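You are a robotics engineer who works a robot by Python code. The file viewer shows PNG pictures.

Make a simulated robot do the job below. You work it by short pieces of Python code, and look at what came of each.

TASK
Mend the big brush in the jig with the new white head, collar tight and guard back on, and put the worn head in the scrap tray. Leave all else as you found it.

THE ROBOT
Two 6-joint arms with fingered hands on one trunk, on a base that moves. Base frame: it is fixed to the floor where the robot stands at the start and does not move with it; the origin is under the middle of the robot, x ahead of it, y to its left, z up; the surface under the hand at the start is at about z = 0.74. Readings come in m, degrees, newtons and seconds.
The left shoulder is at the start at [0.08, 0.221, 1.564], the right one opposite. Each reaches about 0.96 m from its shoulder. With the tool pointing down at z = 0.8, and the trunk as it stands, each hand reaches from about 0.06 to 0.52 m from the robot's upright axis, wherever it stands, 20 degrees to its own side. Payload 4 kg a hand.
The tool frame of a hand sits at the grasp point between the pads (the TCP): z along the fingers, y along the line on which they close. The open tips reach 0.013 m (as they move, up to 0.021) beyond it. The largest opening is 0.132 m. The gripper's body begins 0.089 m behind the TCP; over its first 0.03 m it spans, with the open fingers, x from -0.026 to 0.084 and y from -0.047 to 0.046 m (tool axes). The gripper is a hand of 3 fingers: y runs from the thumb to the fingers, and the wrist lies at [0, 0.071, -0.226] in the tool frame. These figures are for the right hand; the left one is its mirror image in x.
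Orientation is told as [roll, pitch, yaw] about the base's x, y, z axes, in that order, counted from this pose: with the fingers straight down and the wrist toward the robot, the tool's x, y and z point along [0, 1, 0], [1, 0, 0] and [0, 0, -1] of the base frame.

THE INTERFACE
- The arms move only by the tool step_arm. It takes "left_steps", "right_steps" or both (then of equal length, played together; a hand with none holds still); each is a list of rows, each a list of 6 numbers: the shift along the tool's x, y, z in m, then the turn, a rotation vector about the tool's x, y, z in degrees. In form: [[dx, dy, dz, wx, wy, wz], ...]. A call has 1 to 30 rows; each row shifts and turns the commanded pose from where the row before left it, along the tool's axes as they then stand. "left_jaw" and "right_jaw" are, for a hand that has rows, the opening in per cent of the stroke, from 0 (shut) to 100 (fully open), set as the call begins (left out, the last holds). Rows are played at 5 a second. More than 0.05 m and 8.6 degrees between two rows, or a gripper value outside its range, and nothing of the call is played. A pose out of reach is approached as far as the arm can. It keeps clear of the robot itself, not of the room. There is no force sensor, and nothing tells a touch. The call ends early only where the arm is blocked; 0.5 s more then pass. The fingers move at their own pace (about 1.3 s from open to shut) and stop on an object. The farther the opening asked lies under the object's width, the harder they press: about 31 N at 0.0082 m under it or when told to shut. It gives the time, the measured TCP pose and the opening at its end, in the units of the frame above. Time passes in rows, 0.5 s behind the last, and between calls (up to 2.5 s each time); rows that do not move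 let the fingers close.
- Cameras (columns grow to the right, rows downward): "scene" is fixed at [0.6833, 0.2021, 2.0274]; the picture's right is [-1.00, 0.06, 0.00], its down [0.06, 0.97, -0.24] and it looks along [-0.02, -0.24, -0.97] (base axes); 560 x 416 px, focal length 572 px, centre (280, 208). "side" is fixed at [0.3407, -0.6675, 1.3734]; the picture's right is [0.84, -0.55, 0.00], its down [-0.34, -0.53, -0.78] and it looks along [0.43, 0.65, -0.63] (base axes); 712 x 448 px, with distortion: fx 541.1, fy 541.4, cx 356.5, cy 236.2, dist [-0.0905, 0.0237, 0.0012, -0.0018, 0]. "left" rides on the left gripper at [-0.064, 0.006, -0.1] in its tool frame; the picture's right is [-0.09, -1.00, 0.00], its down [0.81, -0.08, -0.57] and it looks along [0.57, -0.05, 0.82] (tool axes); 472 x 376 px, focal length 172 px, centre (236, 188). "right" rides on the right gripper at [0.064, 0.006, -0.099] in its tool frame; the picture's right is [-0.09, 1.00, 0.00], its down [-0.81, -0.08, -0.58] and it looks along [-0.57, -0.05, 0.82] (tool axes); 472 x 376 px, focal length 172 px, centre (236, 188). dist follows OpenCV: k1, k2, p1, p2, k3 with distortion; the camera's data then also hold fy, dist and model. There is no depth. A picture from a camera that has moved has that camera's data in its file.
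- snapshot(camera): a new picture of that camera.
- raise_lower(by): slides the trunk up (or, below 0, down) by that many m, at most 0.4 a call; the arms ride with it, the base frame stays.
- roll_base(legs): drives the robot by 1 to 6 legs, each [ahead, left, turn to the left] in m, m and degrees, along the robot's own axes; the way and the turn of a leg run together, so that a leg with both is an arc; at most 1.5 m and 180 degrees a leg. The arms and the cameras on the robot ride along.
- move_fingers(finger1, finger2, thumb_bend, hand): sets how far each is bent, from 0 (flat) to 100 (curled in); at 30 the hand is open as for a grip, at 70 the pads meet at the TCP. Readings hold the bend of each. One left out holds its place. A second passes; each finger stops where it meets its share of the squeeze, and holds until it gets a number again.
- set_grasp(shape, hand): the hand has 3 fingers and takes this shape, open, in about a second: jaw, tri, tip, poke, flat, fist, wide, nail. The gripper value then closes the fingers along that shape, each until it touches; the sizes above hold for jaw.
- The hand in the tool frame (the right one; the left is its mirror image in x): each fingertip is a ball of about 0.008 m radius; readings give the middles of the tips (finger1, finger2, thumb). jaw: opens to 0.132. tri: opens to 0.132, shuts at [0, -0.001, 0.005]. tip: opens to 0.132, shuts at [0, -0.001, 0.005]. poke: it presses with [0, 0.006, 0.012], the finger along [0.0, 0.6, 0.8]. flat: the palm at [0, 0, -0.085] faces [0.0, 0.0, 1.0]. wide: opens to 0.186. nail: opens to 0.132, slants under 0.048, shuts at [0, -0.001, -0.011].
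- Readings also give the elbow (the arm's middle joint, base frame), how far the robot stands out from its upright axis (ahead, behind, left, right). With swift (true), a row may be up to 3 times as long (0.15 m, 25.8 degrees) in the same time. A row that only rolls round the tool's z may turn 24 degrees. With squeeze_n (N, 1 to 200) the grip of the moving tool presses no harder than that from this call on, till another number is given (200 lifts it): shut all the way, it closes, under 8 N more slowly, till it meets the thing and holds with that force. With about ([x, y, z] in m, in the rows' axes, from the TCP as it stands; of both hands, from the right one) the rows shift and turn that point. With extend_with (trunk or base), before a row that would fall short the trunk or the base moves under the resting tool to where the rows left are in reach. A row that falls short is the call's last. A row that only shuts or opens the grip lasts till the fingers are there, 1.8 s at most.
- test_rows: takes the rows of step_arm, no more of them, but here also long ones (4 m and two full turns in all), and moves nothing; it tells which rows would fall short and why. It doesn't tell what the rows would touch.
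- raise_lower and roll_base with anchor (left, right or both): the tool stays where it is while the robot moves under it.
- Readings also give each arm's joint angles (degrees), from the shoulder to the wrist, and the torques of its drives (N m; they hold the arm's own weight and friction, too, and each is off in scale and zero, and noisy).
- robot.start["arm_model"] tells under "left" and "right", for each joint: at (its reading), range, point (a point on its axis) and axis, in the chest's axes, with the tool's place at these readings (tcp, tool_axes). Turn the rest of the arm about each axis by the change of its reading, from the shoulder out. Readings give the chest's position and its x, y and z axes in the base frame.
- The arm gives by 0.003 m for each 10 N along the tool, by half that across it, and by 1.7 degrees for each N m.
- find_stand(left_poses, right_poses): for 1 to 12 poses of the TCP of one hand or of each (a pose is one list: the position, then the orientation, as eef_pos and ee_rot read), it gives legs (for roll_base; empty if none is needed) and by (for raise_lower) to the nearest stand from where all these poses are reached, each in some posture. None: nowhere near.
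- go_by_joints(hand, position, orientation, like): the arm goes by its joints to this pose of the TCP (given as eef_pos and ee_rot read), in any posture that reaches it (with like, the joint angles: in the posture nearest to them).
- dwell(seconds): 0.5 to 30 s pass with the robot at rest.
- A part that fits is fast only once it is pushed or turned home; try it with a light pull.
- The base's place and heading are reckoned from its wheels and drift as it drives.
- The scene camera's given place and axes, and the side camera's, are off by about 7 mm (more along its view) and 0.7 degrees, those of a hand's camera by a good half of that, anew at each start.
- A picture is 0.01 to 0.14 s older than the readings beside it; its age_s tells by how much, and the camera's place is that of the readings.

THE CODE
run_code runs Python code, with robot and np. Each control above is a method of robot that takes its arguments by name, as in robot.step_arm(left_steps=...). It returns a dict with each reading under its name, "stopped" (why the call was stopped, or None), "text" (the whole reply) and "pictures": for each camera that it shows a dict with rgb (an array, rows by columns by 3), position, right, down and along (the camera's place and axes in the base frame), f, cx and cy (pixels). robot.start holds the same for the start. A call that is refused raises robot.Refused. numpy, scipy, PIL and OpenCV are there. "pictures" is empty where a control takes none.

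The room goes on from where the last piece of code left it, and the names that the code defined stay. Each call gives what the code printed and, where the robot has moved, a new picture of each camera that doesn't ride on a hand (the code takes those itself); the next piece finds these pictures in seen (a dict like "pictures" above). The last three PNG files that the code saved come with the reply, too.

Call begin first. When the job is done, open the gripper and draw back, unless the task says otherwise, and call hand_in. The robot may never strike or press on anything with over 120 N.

Request:
begin()

```text
The code runs in /workdir/runs/start0.
time: 0.0
left_eef_pos: [0.4958, 0.2745, 0.8453]
left_ee_rot: [0.1, 0.1, 0.0]
left_grip_width: 0.132
left_shape: jaw
left_bend: [30.0, 30.0, 30.0]
left_fingertips: [[-0.0121, 0.0736, 0.0046], [0.0117, 0.074, 0.0053], [0.0, -0.0744, 0.0035]]
left_joint angles: [6.4, 23.3, 0.0, 45.0, -4.3, -107.9, -6.2]
left_joint torques: [0.8, 23.06, -0.9, 7.06, 0.1, -0.96, -0.09]
left_elbow: [0.2637, 0.2386, 1.2342]
right_eef_pos: [0.478, -0.1151, 0.8738]
right_ee_rot: [0.0, 0.1, -0.1]
right_grip_width: 0.1319
right_shape: jaw
right_bend: [30.0, 30.0, 30.0]
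right_fingertips: [[0.0121, 0.0743, 0.0049], [-0.0116, 0.0739, 0.0046], [-0.0002, -0.0759, 0.0047]]
right_joint angles: [-12.7, 18.4, 0.0, 57.4, 9.0, -114.8, 13.6]
right_joint torques: [0.23, 12.66, 1.76, 7.31, 0.02, -0.63, -0.13]
right_elbow: [0.2287, -0.1871, 1.2209]
trunk travel left (down, up): [-0.817, 0.023]
robot x, y, heading: [0.0012, 0.0024, -0.1]
stands out: [0.624, 0.29, 0.318, 0.306]
chest position: [0.0042, 0.0013, 1.5652]
chest axes: [[1.0, 0.0, -0.0027], [0.0, 1.0, -0.0004], [0.0027, 0.0004, 1.0]]
at 0 s; pictures: scene, side
```

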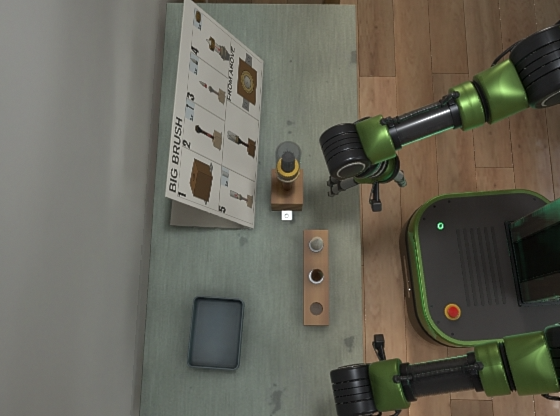

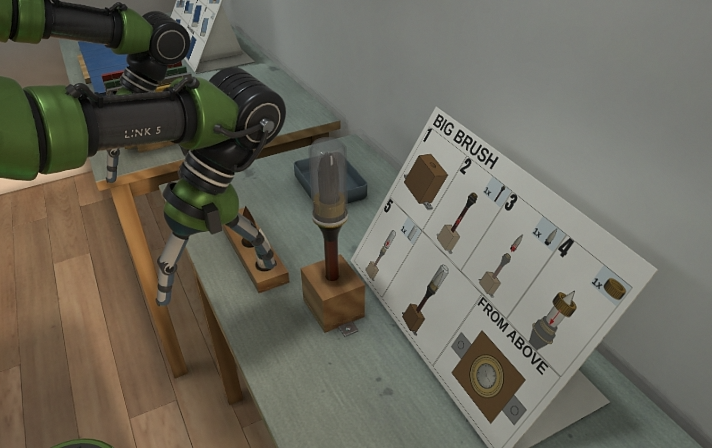

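```python
from PIL import Image
import cv2
print(robot.start.keys())
print(robot.start['arm_model'])
def save(p,name,scale=2,box=None):
    im=Image.fromarray(np.asarray(p['rgb'] if isinstance(p,dict) else p).astype(np.uint8))
    if box: im=im.crop(box)
    im=im.resize((int(im.width*scale),int(im.height*scale)),Image.LANCZOS)
    im.save(name)
P=robot.start['pictures']
print({k:{a:b for a,b in v.items() if a!='rgb'} for k,v in P.items()})
save(P['side'],'a.png',3,(280,90,680,448))
save(P['scene'],'b.png',4,(150,0,380,380))
r=robot.snapshot(camera='right'); print(r['text'])
save(r['pictures']['right'],'c.png',2)
```

```text
dict_keys(['stopped', 'text', 'time', 'left_eef_pos', 'left_ee_rot', 'left_grip_width', 'left_shape', 'left_bend', 'left_fingertips', 'left_joint angles', 'left_joint torques', 'left_elbow', 'right_eef_pos', 'right_ee_rot', 'right_grip_width', 'right_shape', 'right_bend', 'right_fingertips', 'right_joint angles', 'right_joint torques', 'right_elbow', 'trunk travel left (down, up)', 'robot x, y, heading', 'stands out', 'chest position', 'chest axes', 'pictures', 'arm_model'])
{'left': {'at': [6.37, 23.27, 0.0, 44.99, -4.28, -107.94, -6.21], 'range': [[-107.0, 107.0], [-66.0, 124.0], [0.0, 0.0], [2.0, 147.0], [-164.0, 164.0], [-115.0, 115.0], [-172.0, 172.0]], 'point': [[0.0755, 0.2201, 0.104], [0.0758, 0.2202, 0.0004], [0.1202, 0.2252, -0.1028], [0.2585, 0.2406, -0.3286], [0.3458, 0.2504, -0.4041], [0.5607, 0.2743, -0.4897], [0.516, 0.2744, -0.5435]], 'axis': [[-0.0027, -0.0004, 1.0], [0.1109, -0.9938, -0.0001], [0.0, 0.0, 0.0], [0.1109, -0.9938, -0.0001], [-0.9241, -0.1031, 0.3679], [0.0833, -0.9941, -0.0695], [0.6395, -0.0002, 0.7688]], 'slides': [False, False, False, False, False, False, False], 'tcp': [0.491, 0.2744, -0.7156], 'tool_axes': [[-0.0001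, 1.0, 0.0003], [1.0, 0.0001, 0.0043], [0.0043, 0.0003, -1.0]]}, 'right': {'at': [-12.72, 18.45, 0.0, 57.44, 8.96, -114.8, 13.62], 'range': [[-107.0, 107.0], [-66.0, 124.0], [0.0, 0.0], [2.0, 147.0], [-164.0, 164.0], [-115.0, 115.0], [-172.0, 172.0]], 'point': [[0.0755, -0.2215, 0.1039], [0.0758, -0.2215, 0.0003], [0.1108, -0.2136, -0.1064], [0.2276, -0.1873, -0.343], [0.3222, -0.1659, -0.4063], [0.5424, -0.1162, -0.4624], [0.4977, -0.1162, -0.5162]], 'axis': [[0.0027, 0.0004, -1.0], [0.2202, -0.9755, 0.0002], [0.0, 0.0, 0.0], [0.2202, -0.9755, 0.0002], [0.9467, 0.2136, -0.2413], [0.1809, -0.9719, -0.151], [-0.6392, 0.0005, -0.769]], 'slides': [False, False, False, False, False, False, False], 'tcp': [0.4727, -0.1161, -0.6883], 'tool_axes': [[0.0003, 1.0, 0.0004], [1.0, -0.0003, 0.0047], [0.0047, 0.0004, -1.0]]}}
{'scene': {'position': array([0.6833, 0.2021, 2.0274]), 'right': array([-0.998 ,  0.0639,  0.    ]), 'down': array([ 0.062 ,  0.9677, -0.2443]), 'along': array([-0.0156, -0.2438, -0.9697]), 'f': 571.5, 'cx': 280.0, 'cy': 208.0, 'age_s': 0.099}, 'right': {'position': array([ 0.4825, -0.0518,  0.9728]), 'right': array([ 9.958e-01, -9.180e-02, -2.000e-04]), 'down': array([-0.0749, -0.8146,  0.5752]), 'along': array([-0.0529, -0.5727, -0.818 ]), 'f': 171.6, 'cx': 236.0, 'cy': 188.0, 'age_s': 0.046}, 'left': {'position': array([0.5024, 0.2094, 0.9467]), 'right': array([-9.956e-01, -9.350e-02, -9.000e-04]), 'down': array([-0.077 ,  0.8145,  0.575 ]), 'along': array([-0.053 ,  0.5725, -0.8182]), 'f': 171.6, 'cx': 236.0, 'cy': 188.0, 'age_s': 0.021}, 'side': {'position': array([ 0.3407, -0.6675,  1.3734]), 'right': array([ 0.837 , -0.5471,  0.    ]), 'down': array([-0.3445, -0.5271, -0.7769]), 'along': array([ 0.4251,  0.6503, -0.6297]), 'f': 541.1, 'cx': 356.5, 'cy': 236.2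, 'fy': 541.4, 'dist': array([-0.0905,  0.0237,  0.0012, -0.0018,  0.    ]), 'model': 'radial', 'age_s': 0.109}}
taken
at 0 s; pictures: a.png, b.png, c.png
```

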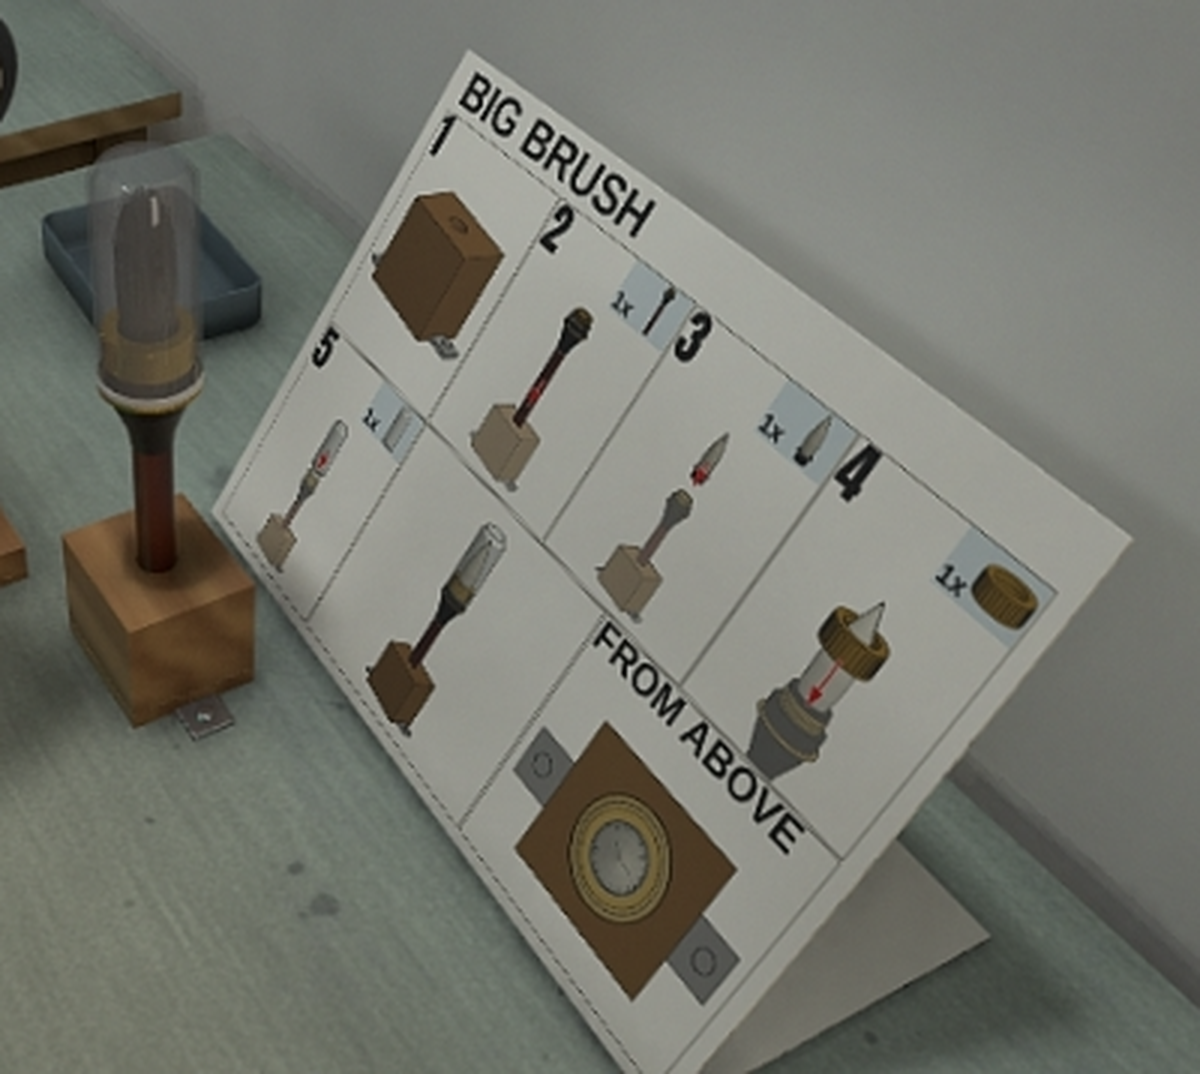

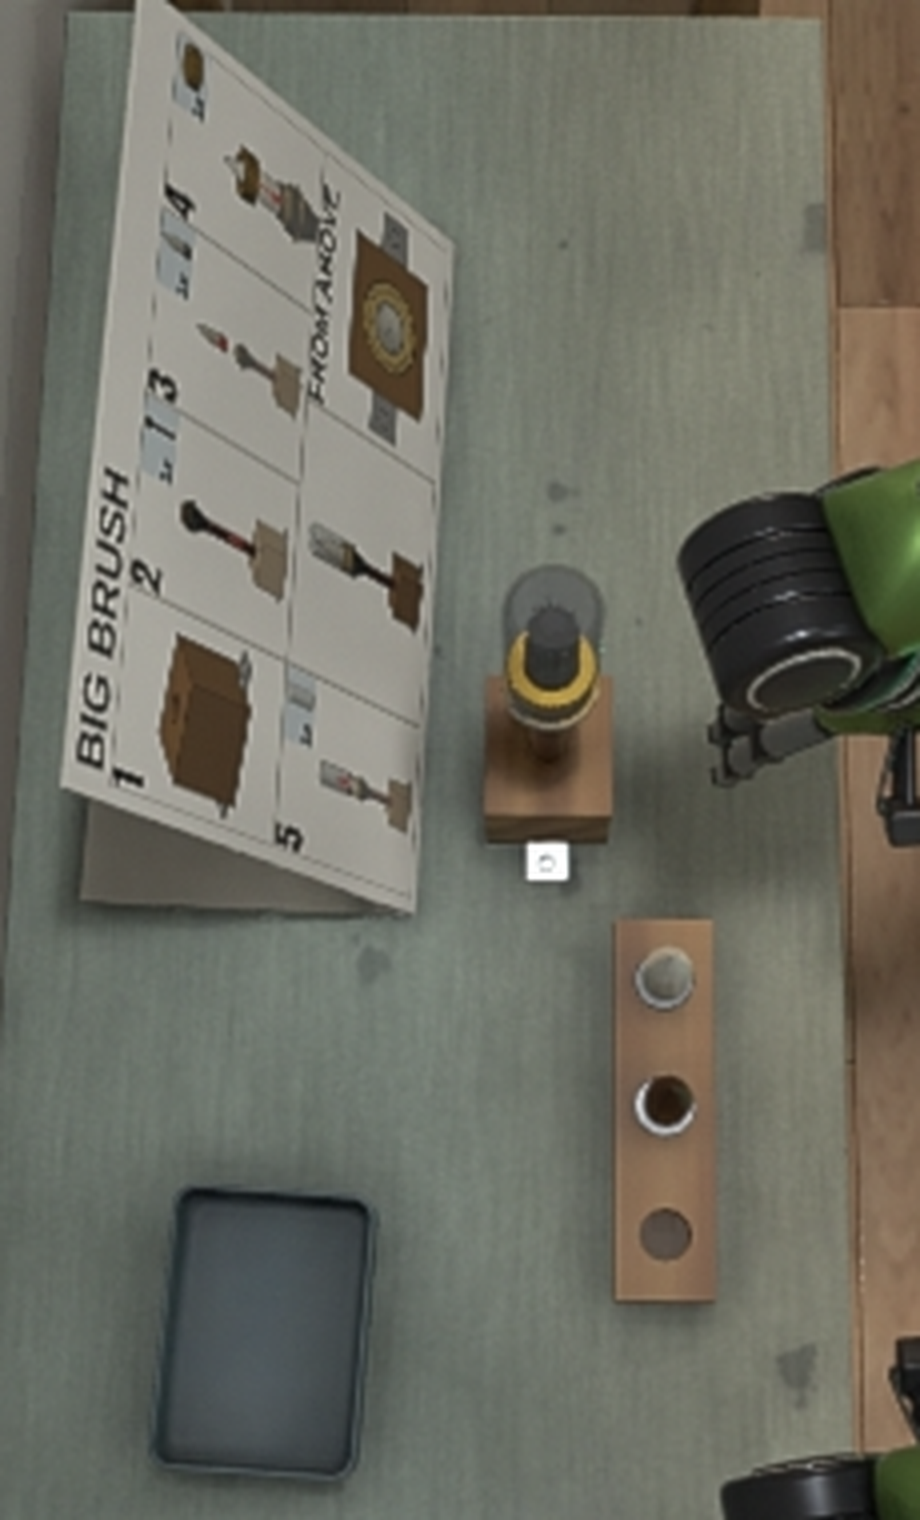

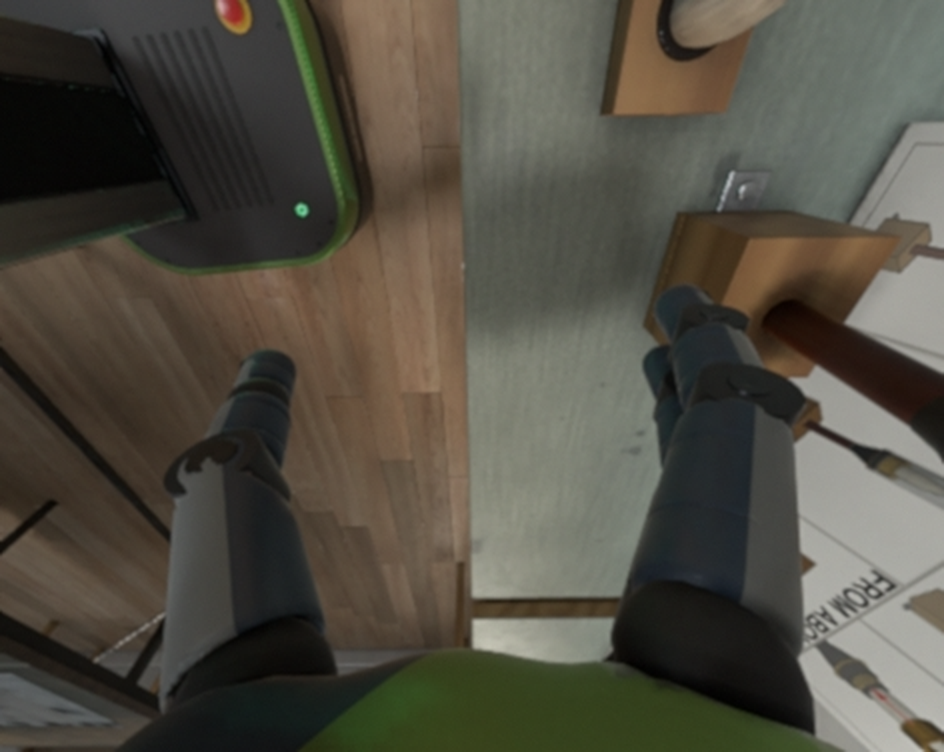

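```python
from scipy.spatial.transform import Rotation as Rot
R0=np.array([[0,1,0],[1,0,0],[0,0,-1.]]).T
def rpy2R(r): return Rot.from_euler('xyz',r,degrees=True).as_matrix()@R0
def R2rpy(R): return Rot.from_matrix(R@R0.T).as_euler('xyz',degrees=True)
def ray(c,u,v):
    if 'dist' in c:
        K=np.array([[c['f'],0,c['cx']],[0,c['fy'],c['cy']],[0,0,1]])
        x,y=cv2.undistortPoints(np.array([[[u,v]]],float),K,np.array(c['dist']))[0,0]
    else: x,y=(u-c['cx'])/c['f'],(v-c['cy'])/c['f']
    d=np.array(c['along'])+x*np.array(c['right'])+y*np.array(c['down'])
    return np.array(c['position']),d/np.linalg.norm(d)
def proj(c,p):
    d=np.array(p)-c['position']; q=np.array([d@c['right'],d@c['down'],d@c['along']])
    if 'dist' in c:
        K=np.array([[c['f'],0,c['cx']],[0,c['fy'],c['cy']],[0,0,1]])
        return cv2.projectPoints(q[None],np.zeros(3),np.zeros(3),K,np.array(c['dist']))[0][0,0]
    return np.array([c['cx']+c['f']*q[0]/q[2],c['cy']+c['f']*q[1]/q[2]])
def onz(c,u,v,z):
    o,d=ray(c,u,v); return o+d*(z-o[2])/d[2]
def tri(*obs):
    A=np.zeros((3,3));b=np.zeros(3);rs=[]
    for c,u,v in obs:
        o,d=ray(c,u,v);M=np.eye(3)-np.outer(d,d);A+=M;b+=M@o;rs.append((o,M))
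    p=np.linalg.solve(A,b)
    return p,[round(float(np.linalg.norm(M@(p-o))),4) for o,M in rs]
np.set_printoptions(precision=4,suppress=True,linewidth=150)
sc,sd=P['scene'],P['side']
S=lambda u,v:(sc,150+u/4,v/4)
D=lambda u,v:(sd,280+u/3,90+v/3)
print('jig top centre',tri(S(549,750),D(157,565)))
print('guard top',tri(S(553,612),D(143,160)))
print('collar top',tri(S(553,672),D(147,325)))
print('jig corner -x+y',tri(S(612,815),D(63,537)))
print('jig corner +x-y',tri(S(486,680),D(255,588)))
print('jig corner -x-y',tri(S(612,680),D(132,632)))
for n,(u,v) in dict(white=(665,980),dark=(665,1106),empty=(665,1234),tray=(265,1330),tr1=(180,1190),tr2=(350,1480),tab=(547,862),cardbl=(415,912),cardbr=(453,243),edge=(850,1300),edge2=(822,20)).items():
    print(n,onz(*S(u,v),0.74),onz(*S(u,v),0.77))
print('card top l',tri(S(62,788),D(468,50)),'card bl',tri(S(415,912),D(212,512)))
r=robot.snapshot(camera='left'); save(r['pictures']['left'],'c.png',2)
save(P['side'],'a.png',6,(200,120,400,350))
```

```text
jig top centre (array([ 0.6408, -0.1488,  0.8069]), [0.0041, 0.0041])
guard top (array([ 0.6421, -0.1474,  1.0379]), [0.004, 0.004])
collar top (array([ 0.6413, -0.1464,  0.9533]), [0.0037, 0.0037])
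jig corner -x+y (array([ 0.609 , -0.1085,  0.8111]), [0.004, 0.004])
jig corner +x-y (array([ 0.6729, -0.1909,  0.8082]), [0.0047, 0.0047])
jig corner -x-y (array([ 0.6037, -0.1861,  0.8115]), [0.0036, 0.0036])
white [ 0.5855 -0.0292  0.74  ] [ 0.5878 -0.0239  0.77  ]
dark [0.5912 0.0426 0.74  ] [0.5933 0.0463 0.77  ]
empty [0.5969 0.1137 0.74  ] [0.5989 0.1157 0.77  ]
tray [0.8208 0.1516 0.74  ] [0.8176 0.1528 0.77  ]
tr1 [0.8654 0.0721 0.74  ] [0.8611 0.0752 0.77  ]
tr2 [0.7777 0.234  0.74  ] [0.7755 0.2333 0.77  ]
tab [ 0.6481 -0.1027  0.74  ] [ 0.649  -0.0956  0.77  ]
cardbl [ 0.726 -0.078  0.74 ] [ 0.725  -0.0715  0.77  ]
cardbr [ 0.68   -0.5007  0.74  ] [ 0.6801 -0.4843  0.77  ]
edge [0.4977 0.1561 0.74  ] [0.5021 0.1571 0.77  ]
edge2 [ 0.4362 -0.6423  0.74  ] [ 0.442  -0.6226  0.77  ]
card top l (array([ 0.8736, -0.0869,  1.0045]), [0.0045, 0.0045]) card bl (array([ 0.7217, -0.0742,  0.7482]), [0.0045, 0.0045])
at 0 s; pictures: c.png, a.png
```

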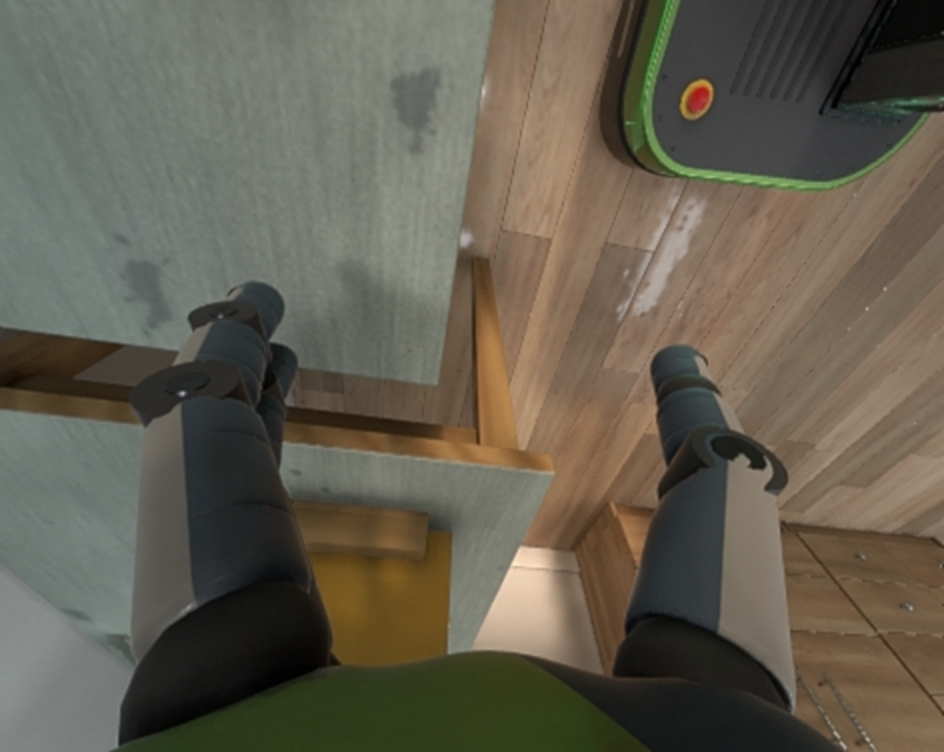

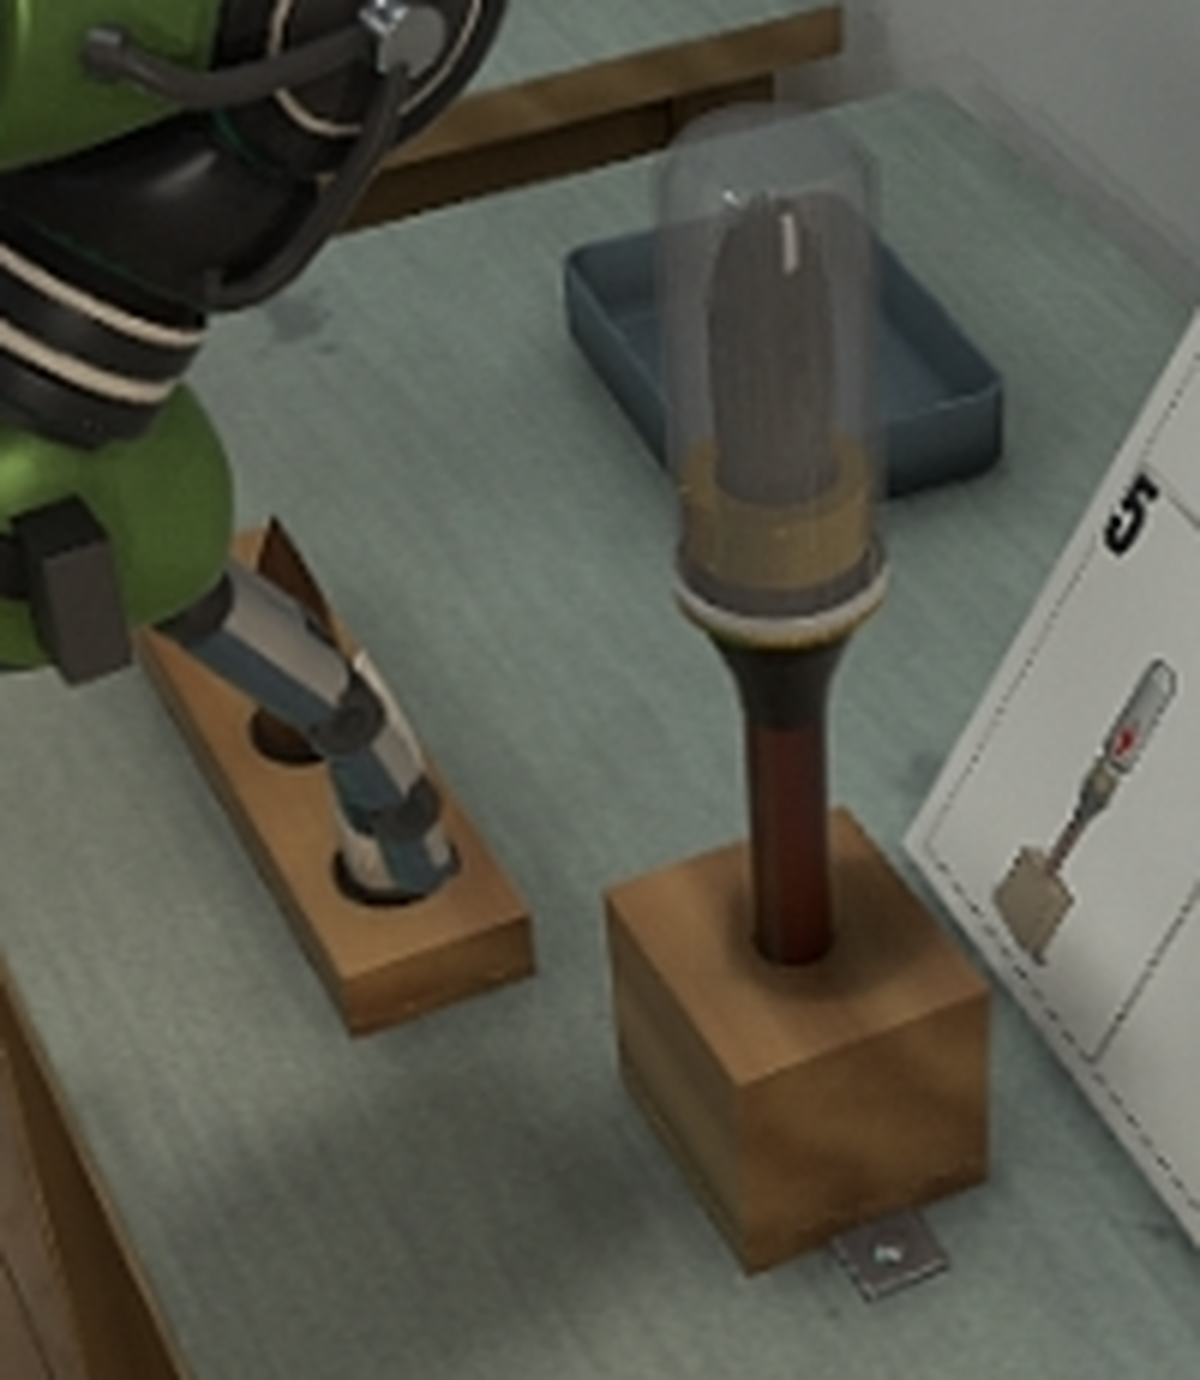

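```python
from scipy.optimize import least_squares
AM=robot.start['arm_model']
IDX=[0,1,3,4,5,6]
def fk_chest(h,q,pts=False):
    m=AM[h];R=np.eye(3);t=np.zeros(3);pp=[]
    for i in range(7):
        pp.append(R@np.array(m['point'][i])+t)
        if i==2: continue
        a=np.array(m['axis'][i]);a=a/np.linalg.norm(a);p=np.array(m['point'][i])
        Ri=Rot.from_rotvec(a*np.radians(q[i]-m['at'][i])).as_matrix()
        t=R@(p-Ri@p)+t;R=R@Ri
    T=np.array(m['tool_axes']).T
    U,_,Vt=np.linalg.svd(T);T=U@Vt
    if pts: return R@np.array(m['tcp'])+t,R@T,np.array(pp)
    return R@np.array(m['tcp'])+t,R@T
def ik(h,p,R,q0,chest):
    rg=np.array(AM[h]['range'])[IDX]
    def full(x):
        q=np.zeros(7);q[IDX]=x;return q
    def f(x):
        pp,RR=fk_chest(h,full(x))
        return np.r_[(pp+chest-p)*10,Rot.from_matrix(RR@R.T).as_rotvec()]
    x0=np.clip(np.array(q0)[IDX],rg[:,0]+.01,rg[:,1]-.01)
    s=least_squares(f,x0,bounds=(rg[:,0],rg[:,1]),max_nfev=60,x_scale=30)
    return full(s.x),np.linalg.norm(s.fun)
import time
t0=time.time()
for bx,by,cz in [(0.1,0,1.565),(0.15,-0.1,1.565)]:
  ch=np.array([bx,by,cz])
  for h in ['right','left']:
    print(h,ch)
    for sgn in (1,-1):
      q=np.array(AM[h]['at'])
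      for yaw in range(0,271,30):
        q,e=ik(h,np.array([0.641,-0.147,0.945]),rpy2R([0,0,sgn*yaw]),q,ch)
        print(sgn*yaw,np.round(q),round(e,3))
print(time.time()-t0)
print('base front',onz(sc,407,270,0.2),onz(sc,407,270,0.3))
```

```text
right [0.1   0.    1.565]
0 [  -8.   19.    0.   68.    6. -115.   11.] 0.239
30 [ -11.   20.    0.   66.  -14. -115.  -24.] 0.194
60 [ -15.   23.    0.   63.  -30. -113.  -50.] 0.0
90 [ -17.   17.    0.   71.  -38. -100.  -76.] 0.0
120 [ -18.   11.    0.   80.  -39.  -83. -100.] 0.0
150 [ -15.    6.    0.   86.  -30.  -65. -128.] 0.0
180 [ -11.    3.    0.   90.   -9.  -53. -167.] 0.0
210 [ -16.    0.    0.   90.  -15.  -48. -172.] 0.405
240 [ -22.   -6.    0.   90.  -33.  -30. -172.] 0.828
270 [  -0.   13.    0.   77. -140.   90.  -90.] 0.0
0 [  -8.   19.    0.   68.    6. -115.   11.] 0.239
-30 [  -4.   23.    0.   63.   24. -115.   40.] 0.066
-60 [  -1.   19.    0.   68.   36. -106.   66.] 0.0
-90 [ -0.  13.   0.  77.  40. -90.  90.] 0.0
-120 [ -2.   7.   0.  84.  35. -72. 116.] 0.0
-150 [ -6.   4.   0.  89.  19. -57. 150.] 0.0
-180 [ -5.   2.   0.  90.  10. -51. 172.] 0.225
-210 [  2.  -3.   0.  91.  25. -39. 172.] 0.67
-240 [  2. -12.   0.  86.  53.  -6. 172.] 1.035
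-270 [-17.  17.   0.  71. 142. 100. 104.] 0.0
left [0.1   0.    1.565]
0 [-35.  52.   0.  12.  21. -90.  29.] 0.162
30 [-32.  51.   0.  12.  35. -82.  52.] 0.067
60 [-31.  55.   0.   2.  45. -67.  70.] 0.049
90 [-32.  55.   0.   2.  46. -54.  95.] 0.188
120 [-35.  56.   0.   2.  30. -40. 135.] 0.297
150 [-36.  56.   0.   2.  12. -34. 172.] 0.367
180 [-30.  54.   0.   2.  28. -32. 172.] 0.657
210 [-26.  50.   0.   2.  48. -27. 172.] 0.996
240 [-24.  44.   0.   2.  78. -16. 172.] 1.291
270 [-43.  52.   0.  12. 152.  87. 141.] 0.126
0 [-35.  52.   0.  12.  21. -90.  29.] 0.162
-30 [-38.  52.   0.  12.   5. -93.   6.] 0.206
-60 [-41.  52.   0.  12. -12. -92. -17.] 0.193
-90 [-43.  52.   0.  12. -28. -87. -39.] 0.125
-120 [-45.  51.   0.  12. -39. -78. -61.] 0.013
-150 [-45.  55.   0.   2. -46. -62. -80.] 0.112
-180 [ -44.   55.    0.    2.  -42.  -48. -110.] 0.243
-210 [ -40.   56.    0.    2.  -13.  -35. -161.] 0.321
-240 [ -44.   55.    0.    2.  -18.  -34. -172.] 0.479
-270 [ -49.   53.    0.    2.  -36.  -30. -172.] 0.81
right [ 0.15  -0.1    1.565]
0 [ -20.   15.    0.   74.   15. -115.   26.] 0.223
30 [ -24.   13.    0.   76.   -5. -115.   -9.] 0.278
60 [ -27.   17.    0.   72.  -23. -115.  -40.] 0.127
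90 [ -31.   16.    0.   73.  -36. -108.  -65.] 0.0
120 [-32.  10.   0.  81. -40. -92. -89.] 0.0
150 [ -31.    5.    0.   88.  -36.  -74. -115.] 0.0
180 [ -27.    1.    0.   92.  -20.  -58. -148.] 0.0
210 [ -27.   -1.    0.   94.  -10.  -52. -172.] 0.194
240 [ -34.   -6.    0.   94.  -24.  -40. -172.] 0.637
270 [ -36.  -14.    0.   90.  -49.  -11. -172.] 1.007
0 [ -20.   15.    0.   74.   15. -115.   26.] 0.223
-30 [ -16.   19.    0.   69.   31. -114.   52.] 0.0
-60 [ -14.   13.    0.   77.   39. -100.   78.] 0.0
-90 [-14.   7.   0.  85.  39. -82. 102.] 0.0
-120 [-17.   2.   0.  90.  29. -65. 131.] 0.0
-150 [-21.  -0.   0.  93.   7. -54. 169.] 0.0
-180 [-15.  -3.   0.  94.  17. -47. 172.] 0.43
-210 [ -9. -10.   0.  93.  35. -28. 172.] 0.844
-240 [-32.  10.   0.  81. 140.  92.  91.] 0.0
-270 [-31.  16.   0.  73. 144. 108. 115.] 0.0
left [ 0.15  -0.1    1.565]
0 [ -29.   30.    0.   51.   20. -115.   33.] 0.031
30 [ -26.   25.    0.   59.   34. -106.   59.] 0.0
60 [-25.  18.   0.  69.  40. -92.  84.] 0.0
90 [-25.  12.   0.  78.  37. -74. 110.] 0.0
120 [-29.   8.   0.  84.  23. -58. 142.] 0.0
150 [-30.   6.   0.  86.   8. -51. 172.] 0.129
180 [-24.   2.   0.  87.  21. -42. 172.] 0.586
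210 [-20.  -6.   0.  84.  45. -15. 172.] 0.979
240 [-41.  20.   0.  67. 141.  95. 100.] 0.0
270 [-39.  26.   0.  58. 148. 109. 126.] 0.0
0 [ -29.   30.    0.   51.   20. -115.   33.] 0.031
-30 [ -32.   41.    0.   29.    2. -115.    3.] 0.102
-60 [ -36.   32.    0.   48.  -17. -115.  -28.] 0.069
-90 [ -39.   26.    0.   58.  -32. -109.  -54.] 0.0
-120 [-41.  20.   0.  67. -39. -95. -80.] 0.0
-150 [ -41.   13.    0.   76.  -38.  -78. -105.] 0.0
-180 [ -38.    8.    0.   83.  -27.  -61. -135.] 0.0
-210 [ -34.    6.    0.   85.   -6.  -52. -172.] 0.04
-240 [ -40.    3.    0.   86.  -18.  -45. -172.] 0.502
-270 [ -46.   -5.    0.   85.  -39.  -23. -172.] 0.913
5.734527826309204
base front [ 0.2602 -0.0265  0.2   ] [ 0.2834 -0.014   0.3   ]
at 0 s; pictures: none, as the robot has not moved
```

```python
LAST=dict(robot.start)
CMD={}
def upd(r):
    global LAST
    if 'right_eef_pos' in r: LAST=r
    return r
def pose(h): return np.array(LAST[h+'_eef_pos']),rpy2R(LAST[h+'_ee_rot'])
for h in ('left','right'): CMD[h]=pose(h)
def mkrows(p0,R0_,p1,R1,step=0.02,astep=6,nmin=1):
    rv=Rot.from_matrix(R0_.T@R1).as_rotvec()
    n=max(nmin,int(np.ceil(np.linalg.norm(p1-p0)/step-1e-9)),int(np.ceil(np.degrees(np.linalg.norm(rv))/astep-1e-9)))
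    rows=[];R=R0_.copy();dR=Rot.from_rotvec(rv/n).as_matrix()
    for i in range(n):
        rows.append([float(x) for x in np.r_[R.T@(p1-p0)/n,np.degrees(rv/n)]]);R=R@dR
    return rows
def st(h):
    p,R=pose(h)
    print(h,'t',LAST['time'],'pos',p,'rot',LAST[h+'_ee_rot'],'w',LAST[h+'_grip_width'],'q',LAST[h+'_joint angles'],'err',np.round((p-CMD[h][0])*1000,1),np.round(np.degrees(Rot.from_matrix(R@CMD[h][1].T).as_rotvec()),1),'stop',LAST['stopped'])
def play(h,rows,jaw=None,**kw):
    for i in range(0,len(rows),30):
        a={h+'_steps':rows[i:i+30]}
        if jaw is not None and i==0: a[h+'_jaw']=float(jaw)
        r=upd(robot.step_arm(**a,**kw))
        if r['stopped']:
            print('STOPPED',r['stopped']);CMD[h]=pose(h);return False
    return True
def goto(h,p=None,R=None,jaw=None,step=0.02,astep=6,nmin=1,meas=False,test=False,quiet=False,**kw):
    p0,Ra=pose(h) if meas else CMD[h]
    p=p0.copy() if p is None else np.array(p,float)
    R=Ra.copy() if R is None else (rpy2R(R) if np.ndim(R)==1 else R)
    rows=mkrows(p0,Ra,p,R,step,astep,nmin)
    if test:
        rows=mkrows(p0,Ra,p,R,0.05,8.5)[:30]
        print(robot.test_rows(**{h+'_steps':rows})['text']);return
    CMD[h]=(p,R)
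    ok=play(h,rows,jaw,**kw)
    if not quiet: st(h)
    return ok
goto('right',[0.36,-0.33,1.0],[0,0,-90],test=True)
goto('left',[0.36,0.30,1.0],[0,0,90],test=True)
```

```text
right hand would fall short: row 1, 2, 3, 4, 5, 6, 7, 8, 9 (row 1: joint 5 at its end (1 is at the shoulder); short by 0.019 m and 5.0 degrees; no clear posture reaches the last pose from here; it does with the base -0.1 m ahead and 0.0 to the left; it does with the tool turned by [0.0, -15.0, 0.0] degrees about the base axes; with extend_with the robot looks for a place from which the rows are in reach)
right fingertips at the last pose, as now bent (base frame): [[0.371, -0.405, 0.995], [0.347, -0.405, 0.995], [0.358, -0.256, 0.996]]
left hand would fall short: row 2, 3, 4, 5, 6, 7, 8, 9, 10, 11 (row 2: joint 5 at its end (1 is at the shoulder); short by 0.008 m and 3.0 degrees; no clear posture reaches the last pose from here; it does with the base 0.071 m ahead and 0.071 to the left; it does with the tool turned by [15.0, 0.0, 0.0] degrees about the base axes; with extend_with the robot looks for a place from which the rows are in reach)
left fingertips at the last pose, as now bent (base frame): [[0.37, 0.375, 0.996], [0.346, 0.375, 0.996], [0.358, 0.226, 0.997]]
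at 0 s; pictures: scene, side
```

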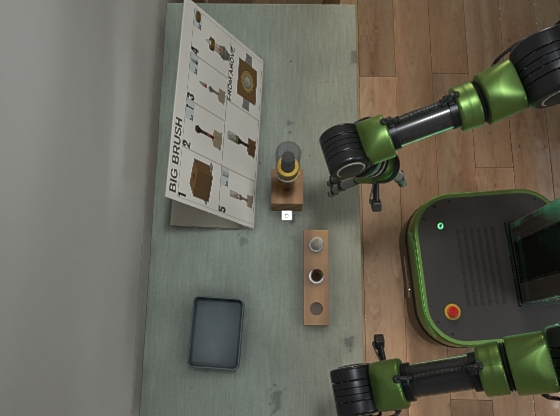

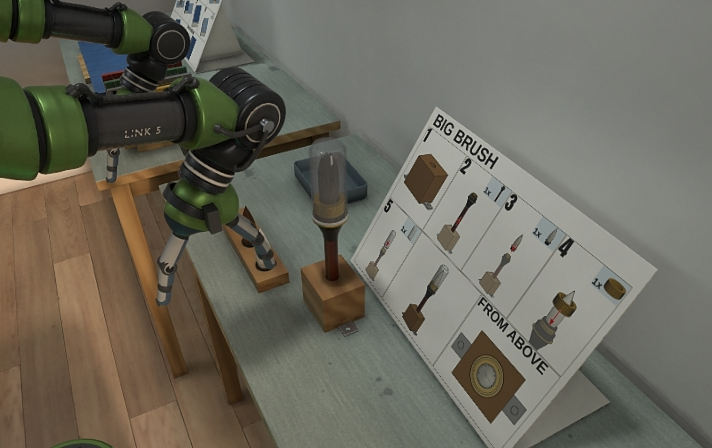

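```python
def ikfree(h,p,R,q0,chest):
    def full(x):
        q=np.zeros(7);q[IDX]=x;return q
    def f(x):
        pp,RR=fk_chest(h,full(x))
        return np.r_[(pp+chest-p)*3,Rot.from_matrix(RR@R.T).as_rotvec()]
    s=least_squares(f,np.array(q0,float)[IDX],method='lm',max_nfev=200)
    return full(s.x),np.linalg.norm(s.fun)
def marg(h,q):
    rg=np.array(AM[h]['range'])[IDX];x=q[IDX]
    return min((x-rg[:,0]).min(),(rg[:,1]-x).min())
t0=time.time()
for bx,by in [(0.06,0),(0.1,0),(0.14,0),(0.1,0.1)]:
  ch=np.array([bx,by,1.58])
  for z in (0.945,1.06,1.12):
    q=np.array([-14,13,0,77,39,-100,78.]);out=[]
    for yaw in range(-30,-181,-15):
        q2,e=ikfree('right',np.array([0.641,-0.147,z]),rpy2R([0,0,yaw]),q,ch)
        if e<1e-3:q=q2
        out.append(int(marg('right',q2)) if e<1e-3 else None)
    print(bx,by,z,out)
print(time.time()-t0)
```

```text
0.06 0 0.945 [6, 10, 15, 21, 29, 38, 47, 42, 23, 2, -20]
0.06 0 1.06 [-14, -8, -1, 6, 14, 23, 31, 33, 17, 0, -17]
0.06 0 1.12 [-22, -15, -8, 0, 7, 15, 23, 28, 14, -1, -16]
0.1 0 0.945 [0, 5, 11, 18, 27, 36, 45, 41, 22, 1, -21]
0.1 0 1.06 [-17, -11, -3, 4, 12, 21, 29, 32, 16, 0, -18]
0.1 0 1.12 [-25, -18, -10, -2, 5, 13, 21, 27, 13, -1, -17]
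0.14 0 0.945 [-2, 2, 9, 17, 25, 35, 44, 40, 21, 0, -23]
0.14 0 1.06 [-20, -13, -5, 2, 11, 20, 28, 31, 15, -1, -19]
0.14 0 1.12 [-27, -20, -12, -4, 4, 12, 20, 26, 12, -2, -18]
0.1 0.1 0.945 [-2, 0, 5, 12, 20, 28, 37, 46, 38, 18, -3]
0.1 0.1 1.06 [-22, -17, -10, -2, 5, 14, 22, 30, 29, 13, -4]
0.1 0.1 1.12 [-30, -24, -17, -9, -1, 6, 15, 22, 25, 10, -4]
2.7652571201324463
at 0 s; pictures: none, as the robot has not moved
```

```python
def path_check(h,p,R,chest=None,start=None):
    p0,Ra=CMD[h] if start is None else start
    R=rpy2R(R) if np.ndim(R)==1 else R
    ch=np.array(LAST['chest position']) if chest is None else chest
    q=np.array(LAST[h+'_joint angles']);rv=Rot.from_matrix(Ra.T@R).as_rotvec();out=[]
    for s in np.linspace(0,1,9):
        q,e=ikfree(h,p0+(np.array(p)-p0)*s,Ra@Rot.from_rotvec(rv*s).as_matrix(),q,ch)
        out.append(int(marg(h,q)) if e<1e-3 else None)
    print(h,'margins',out,np.round(q))
goto('right',[0.45,-0.2,0.86],[0,-20,-20])
path_check('right',[0.43,-0.33,0.93],[0,0,-120])
goto('left',[0.43,0.28,0.90],[0,-30,0])
```

```text
right t 2.2 pos [ 0.4478 -0.2011  0.8621] rot [0.2, -19.8, -19.8] w 0.1319 q [-3.6, -2.1, 0.0, 83.4, 8.1, -99.7, 23.4] err [-2.2 -1.1  2.1] [0.2 0.1 0.3] stop None
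right margins [15, 15, 14, 15, 16, 17, 19, 22, 25] [ 28.  -3.   0.  94.  40. -90.  92.]
left t 4.0 pos [0.4292 0.2805 0.9018] rot [0.2, -30.2, -0.2] w 0.132 q [11.4, -11.7, 0.0, 98.5, -2.0, -96.4, -11.5] err [-0.8  0.5  1.8] [ 0.2 -0.2 -0.1] stop None
at 4 s; pictures: scene, side
```

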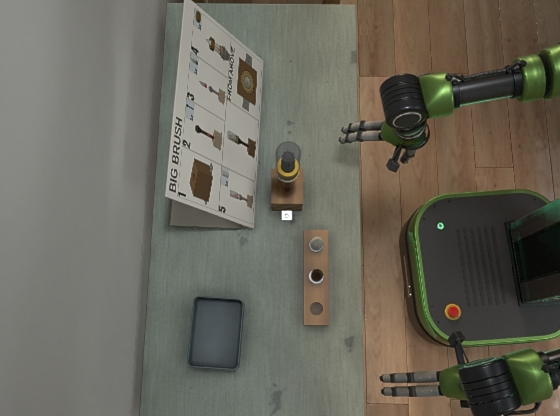

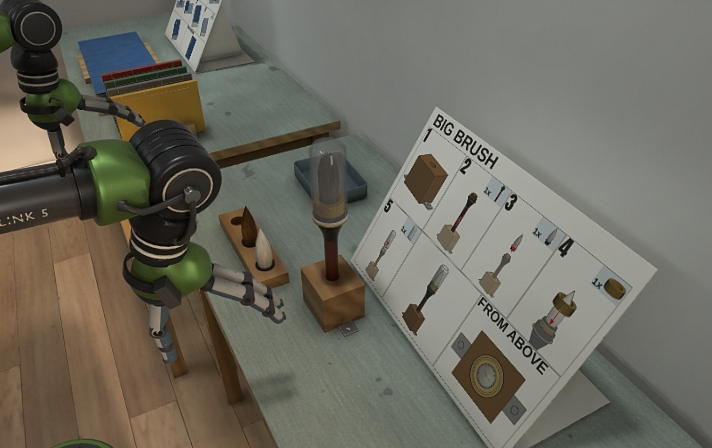

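```python
REF=dict(seen)
goto('right',[0.43,-0.33,0.93],[0,0,-120])
r=upd(robot.roll_base(legs=[[0.1,0,0]]));print(r['text'])
for h in ('left','right'): CMD[h]=pose(h)
def snap(c): return robot.snapshot(camera=c)['pictures'][c]
save(REF['side'],'a.png',8,(210,130,360,310))
r1=snap('right');save(r1,'b.png',2)
```

```text
right t 8.0 pos [ 0.4293 -0.332   0.9312] rot [0.0, -0.1, -120.1] w 0.1319 q [28.8, -3.7, 0.0, 94.9, 40.0, -90.0, 91.7] err [-0.7 -2.   1.2] [-0.1  0.1 -0.1] stop None
time: 10.0
left_eef_pos: [0.5252, 0.28, 0.9019]
left_ee_rot: [0.2, -30.2, -0.2]
left_grip_width: 0.132
left_shape: jaw
left_bend: [30.0, 30.0, 30.0]
left_fingertips: [[-0.0121, 0.0736, 0.0046], [0.0117, 0.074, 0.0053], [0.0, -0.0744, 0.0035]]
left_joint angles: [11.4, -11.7, 0.0, 98.6, -2.0, -96.4, -11.5]
left_joint torques: [0.46, 9.12, -1.02, 8.49, 0.15, -0.04, -0.08]
left_elbow: [0.1406, 0.2138, 1.1914]
right_eef_pos: [0.5255, -0.3312, 0.9312]
right_ee_rot: [0.1, -0.1, -120.0]
right_grip_width: 0.1319
right_shape: jaw
right_bend: [30.0, 30.0, 30.0]
right_fingertips: [[0.0121, 0.0743, 0.0049], [-0.0116, 0.0739, 0.0046], [-0.0002, -0.0759, 0.0047]]
right_joint angles: [28.8, -3.9, 0.0, 95.1, 40.0, -90.1, 91.6]
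right_joint torques: [0.03, 7.13, 2.08, 8.22, 0.41, -0.01, -0.02]
right_elbow: [0.1875, -0.225, 1.1888]
trunk travel left (down, up): [-0.817, 0.023]
robot x, y, heading: [0.098, -0.0036, -0.2]
stands out: [0.505, 0.29, 0.326, 0.459]
chest position: [0.0977, -0.0005, 1.565]
chest axes: [[1.0, 0.0003, 0.0001], [-0.0003, 1.0, 0.0001], [-0.0001, -0.0001, 1.0]]
at 10 s; pictures: scene, side, a.png, b.png
```

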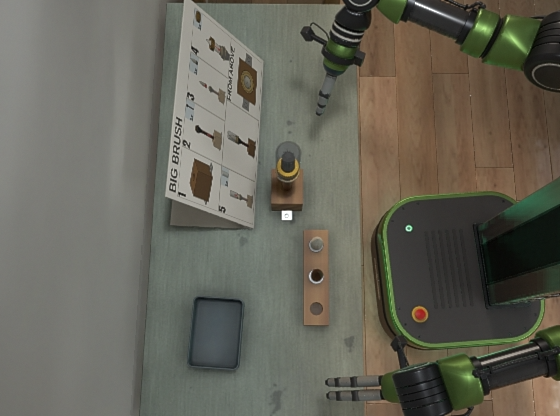

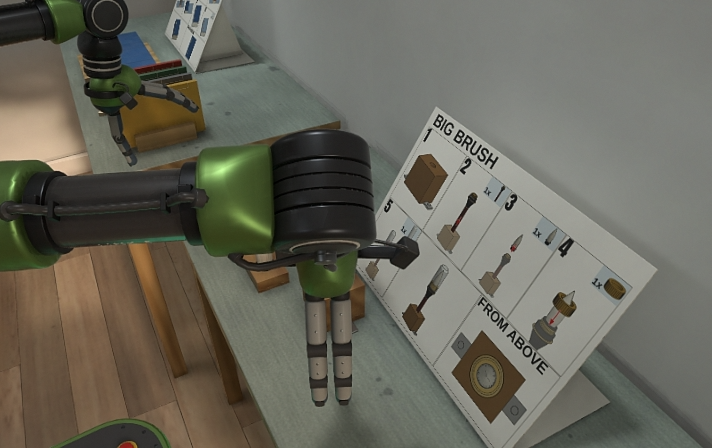

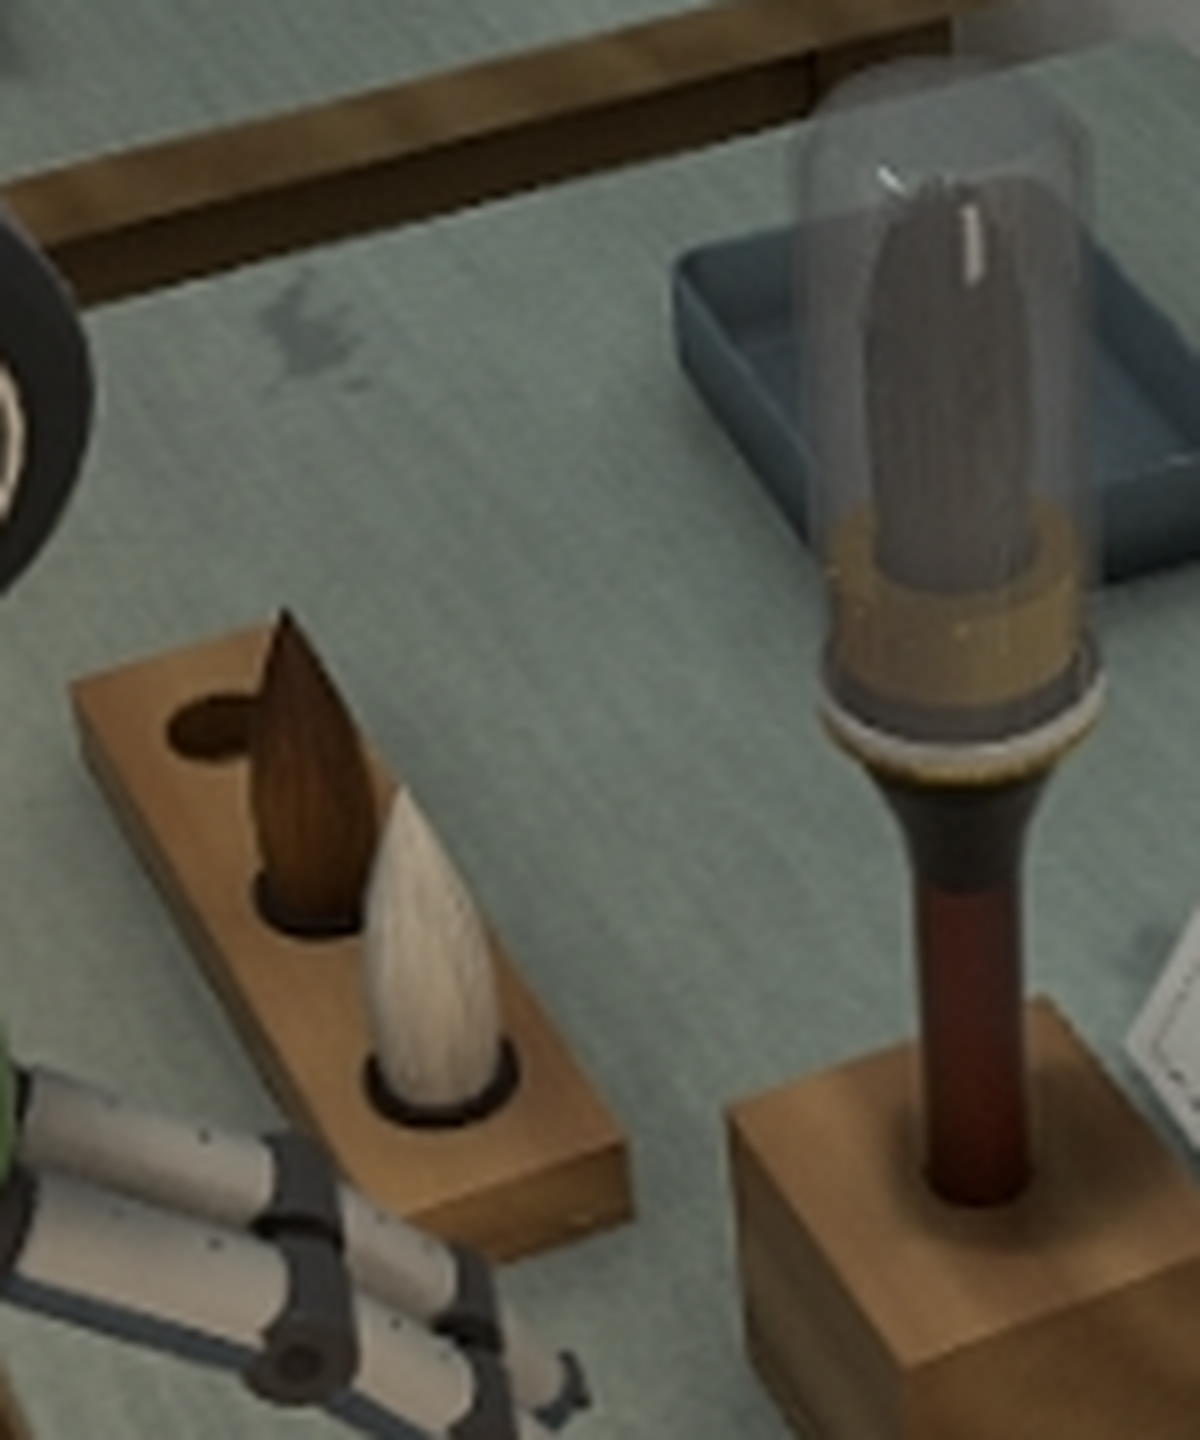

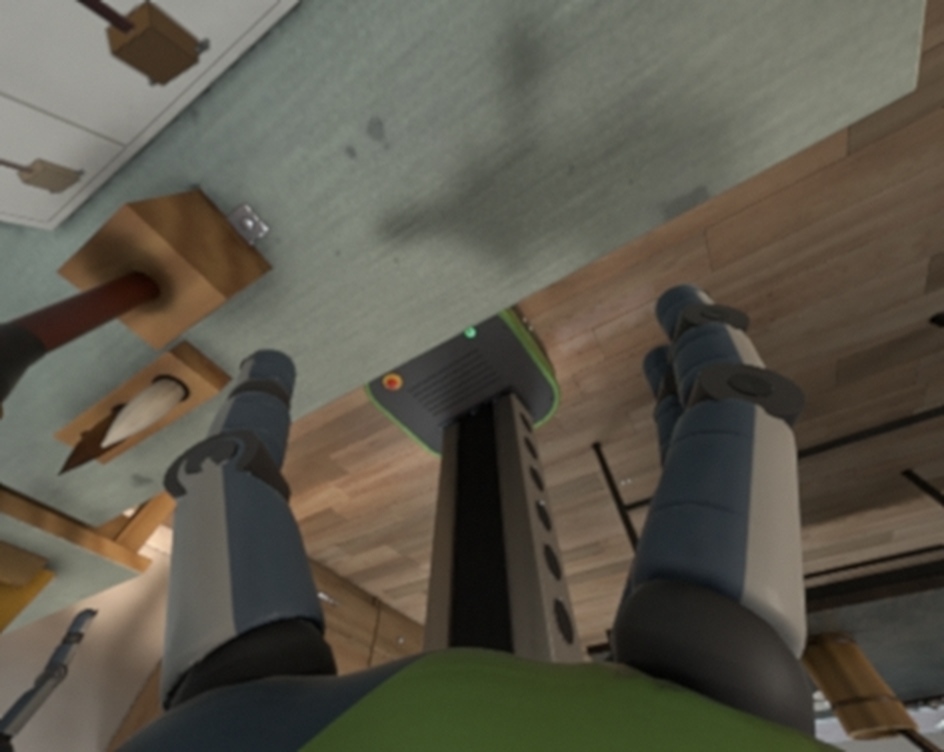

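```python
AX=np.array([0.641,-0.147])
camL=dict(p=np.array([-0.064,0.006,-0.1]),along=np.array([0.57,-0.05,0.82]))
def obs_pose(target,az,el,dist,flip=True):
    # camera looks along azimuth az, down by el
    d=np.array([np.cos(np.radians(az)),np.sin(np.radians(az)),0]);up=np.array([0,0,1.])
    pit=np.radians(el+35 if flip else el-35)
    z=d*np.cos(pit)-up*np.sin(pit)
    x=(d*np.sin(pit)+up*np.cos(pit))*(1 if flip else -1)
    R=np.c_[x,np.cross(z,x),z]
    look=d*np.cos(np.radians(el))-up*np.sin(np.radians(el))
    return np.array(target)-look*dist-R@camL['p'],R
ch=np.array(LAST['chest position'])
rng=np.random.default_rng(0)
def iksols(h,p,R,n=10):
    rg=np.array(AM[h]['range']);out=[]
    for i in range(n):
        q0=np.array(LAST[h+'_joint angles']).copy();q0[4:]=rng.uniform(rg[4:,0],rg[4:,1])*.8
        q,e=ikfree(h,p,R,q0,ch);q=(q+180)%360-180
        if e<1e-3 and marg(h,q)>0 and not any(np.abs(q-o).max()<2 for o in out): out.append(q)
    return out
for flip in (True,False):
  for az in (-30,-60,-90):
    for el in ((5,20) if flip else (35,50)):
        p,R=obs_pose([*AX,0.945],az,el,0.2,flip)
        print(flip,az,el,p,np.round(R2rpy(R)),[np.round(q).tolist() for q in iksols('left',p,R,6)])
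```

```text
True -30 5 [ 0.5734 -0.1011  0.9472] [  50.    0. -120.] [[-54.0, -0.0, 0.0, 80.0, -62.0, -69.0, -28.0], [-54.0, -0.0, 0.0, 80.0, 118.0, 69.0, 152.0]]
True -30 20 [ 0.5763 -0.1027  0.9682] [  35.    0. -120.] [[-51.0, 4.0, 0.0, 85.0, -50.0, -80.0, -50.0], [-51.0, 4.0, 0.0, 85.0, 130.0, 80.0, 130.0]]
True -60 5 [ 0.6054 -0.0734  0.9472] [  50.    0. -150.] [[-32.0, -5.0, 0.0, 85.0, 139.0, 27.0, 109.0], [-32.0, -5.0, 0.0, 85.0, -41.0, -27.0, -71.0]]
True -60 20 [ 0.6071 -0.0763  0.9682] [  35.    0. -150.] [[-36.0, -0.0, 0.0, 90.0, -33.0, -48.0, -89.0]]
True -90 5 [ 0.647  -0.0655  0.9472] [ 50.   0. 180.] [[-16.0, 8.0, 0.0, 70.0, -129.0, 30.0, 1.0]]
True -90 20 [ 0.647  -0.0688  0.9682] [ 35.   0. 180.] [[-22.0, 8.0, 0.0, 80.0, 16.0, -39.0, -153.0]]
False -30 35 [ 0.5827 -0.1203  0.9957] [-90.   0.  60.] [[-34.0, -4.0, 0.0, 66.0, -57.0, 44.0, 138.0], [-34.0, -4.0, 0.0, 66.0, 123.0, -44.0, -42.0]]
False -30 50 [ 0.596  -0.1279  1.0105] [-75.   0.  60.] [[-34.0, -6.0, 0.0, 82.0, 90.0, -37.0, 2.0]]
False -60 35 [ 0.6039 -0.0947  0.9957] [-90.   0.  30.] [[-13.0, 12.0, 0.0, 46.0, -89.0, 88.0, 148.0], [-13.0, 12.0, 0.0, 46.0, 91.0, -88.0, -32.0]]
False -60 50 [ 0.6115 -0.108   1.0105] [-75.   0.  30.] [[-15.0, 7.0, 0.0, 67.0, 80.0, -83.0, -5.0]]
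False -90 35 [ 0.635  -0.0832  0.9957] [-90.   0.   0.] []
False -90 50 [ 0.635  -0.0985  1.0105] [-75.   0.   0.] []
at 10 s; pictures: none, as the robot has not moved
```

```python
p,R=obs_pose([*AX,0.95],-60,15,0.38,True);print(p,R2rpy(R))
path_check('left',[0.53,0.2,0.98],[15,-15,-75])
goto('left',[0.53,0.2,0.98],[15,-15,-75],test=True)
```

```text
[0.5193 0.0758 1.0129] [  40.    0. -150.]
left margins [18, 17, 16, 15, 15, 15, 15, 16, 17] [ -9. -12.   0. 111. -28. -98. -63.]
every row is in reach
left fingertips at the last pose, as now bent (base frame): [[0.54, 0.127, 0.992], [0.562, 0.135, 0.998], [0.513, 0.27, 0.957]]
at 10 s; pictures: scene, side
```

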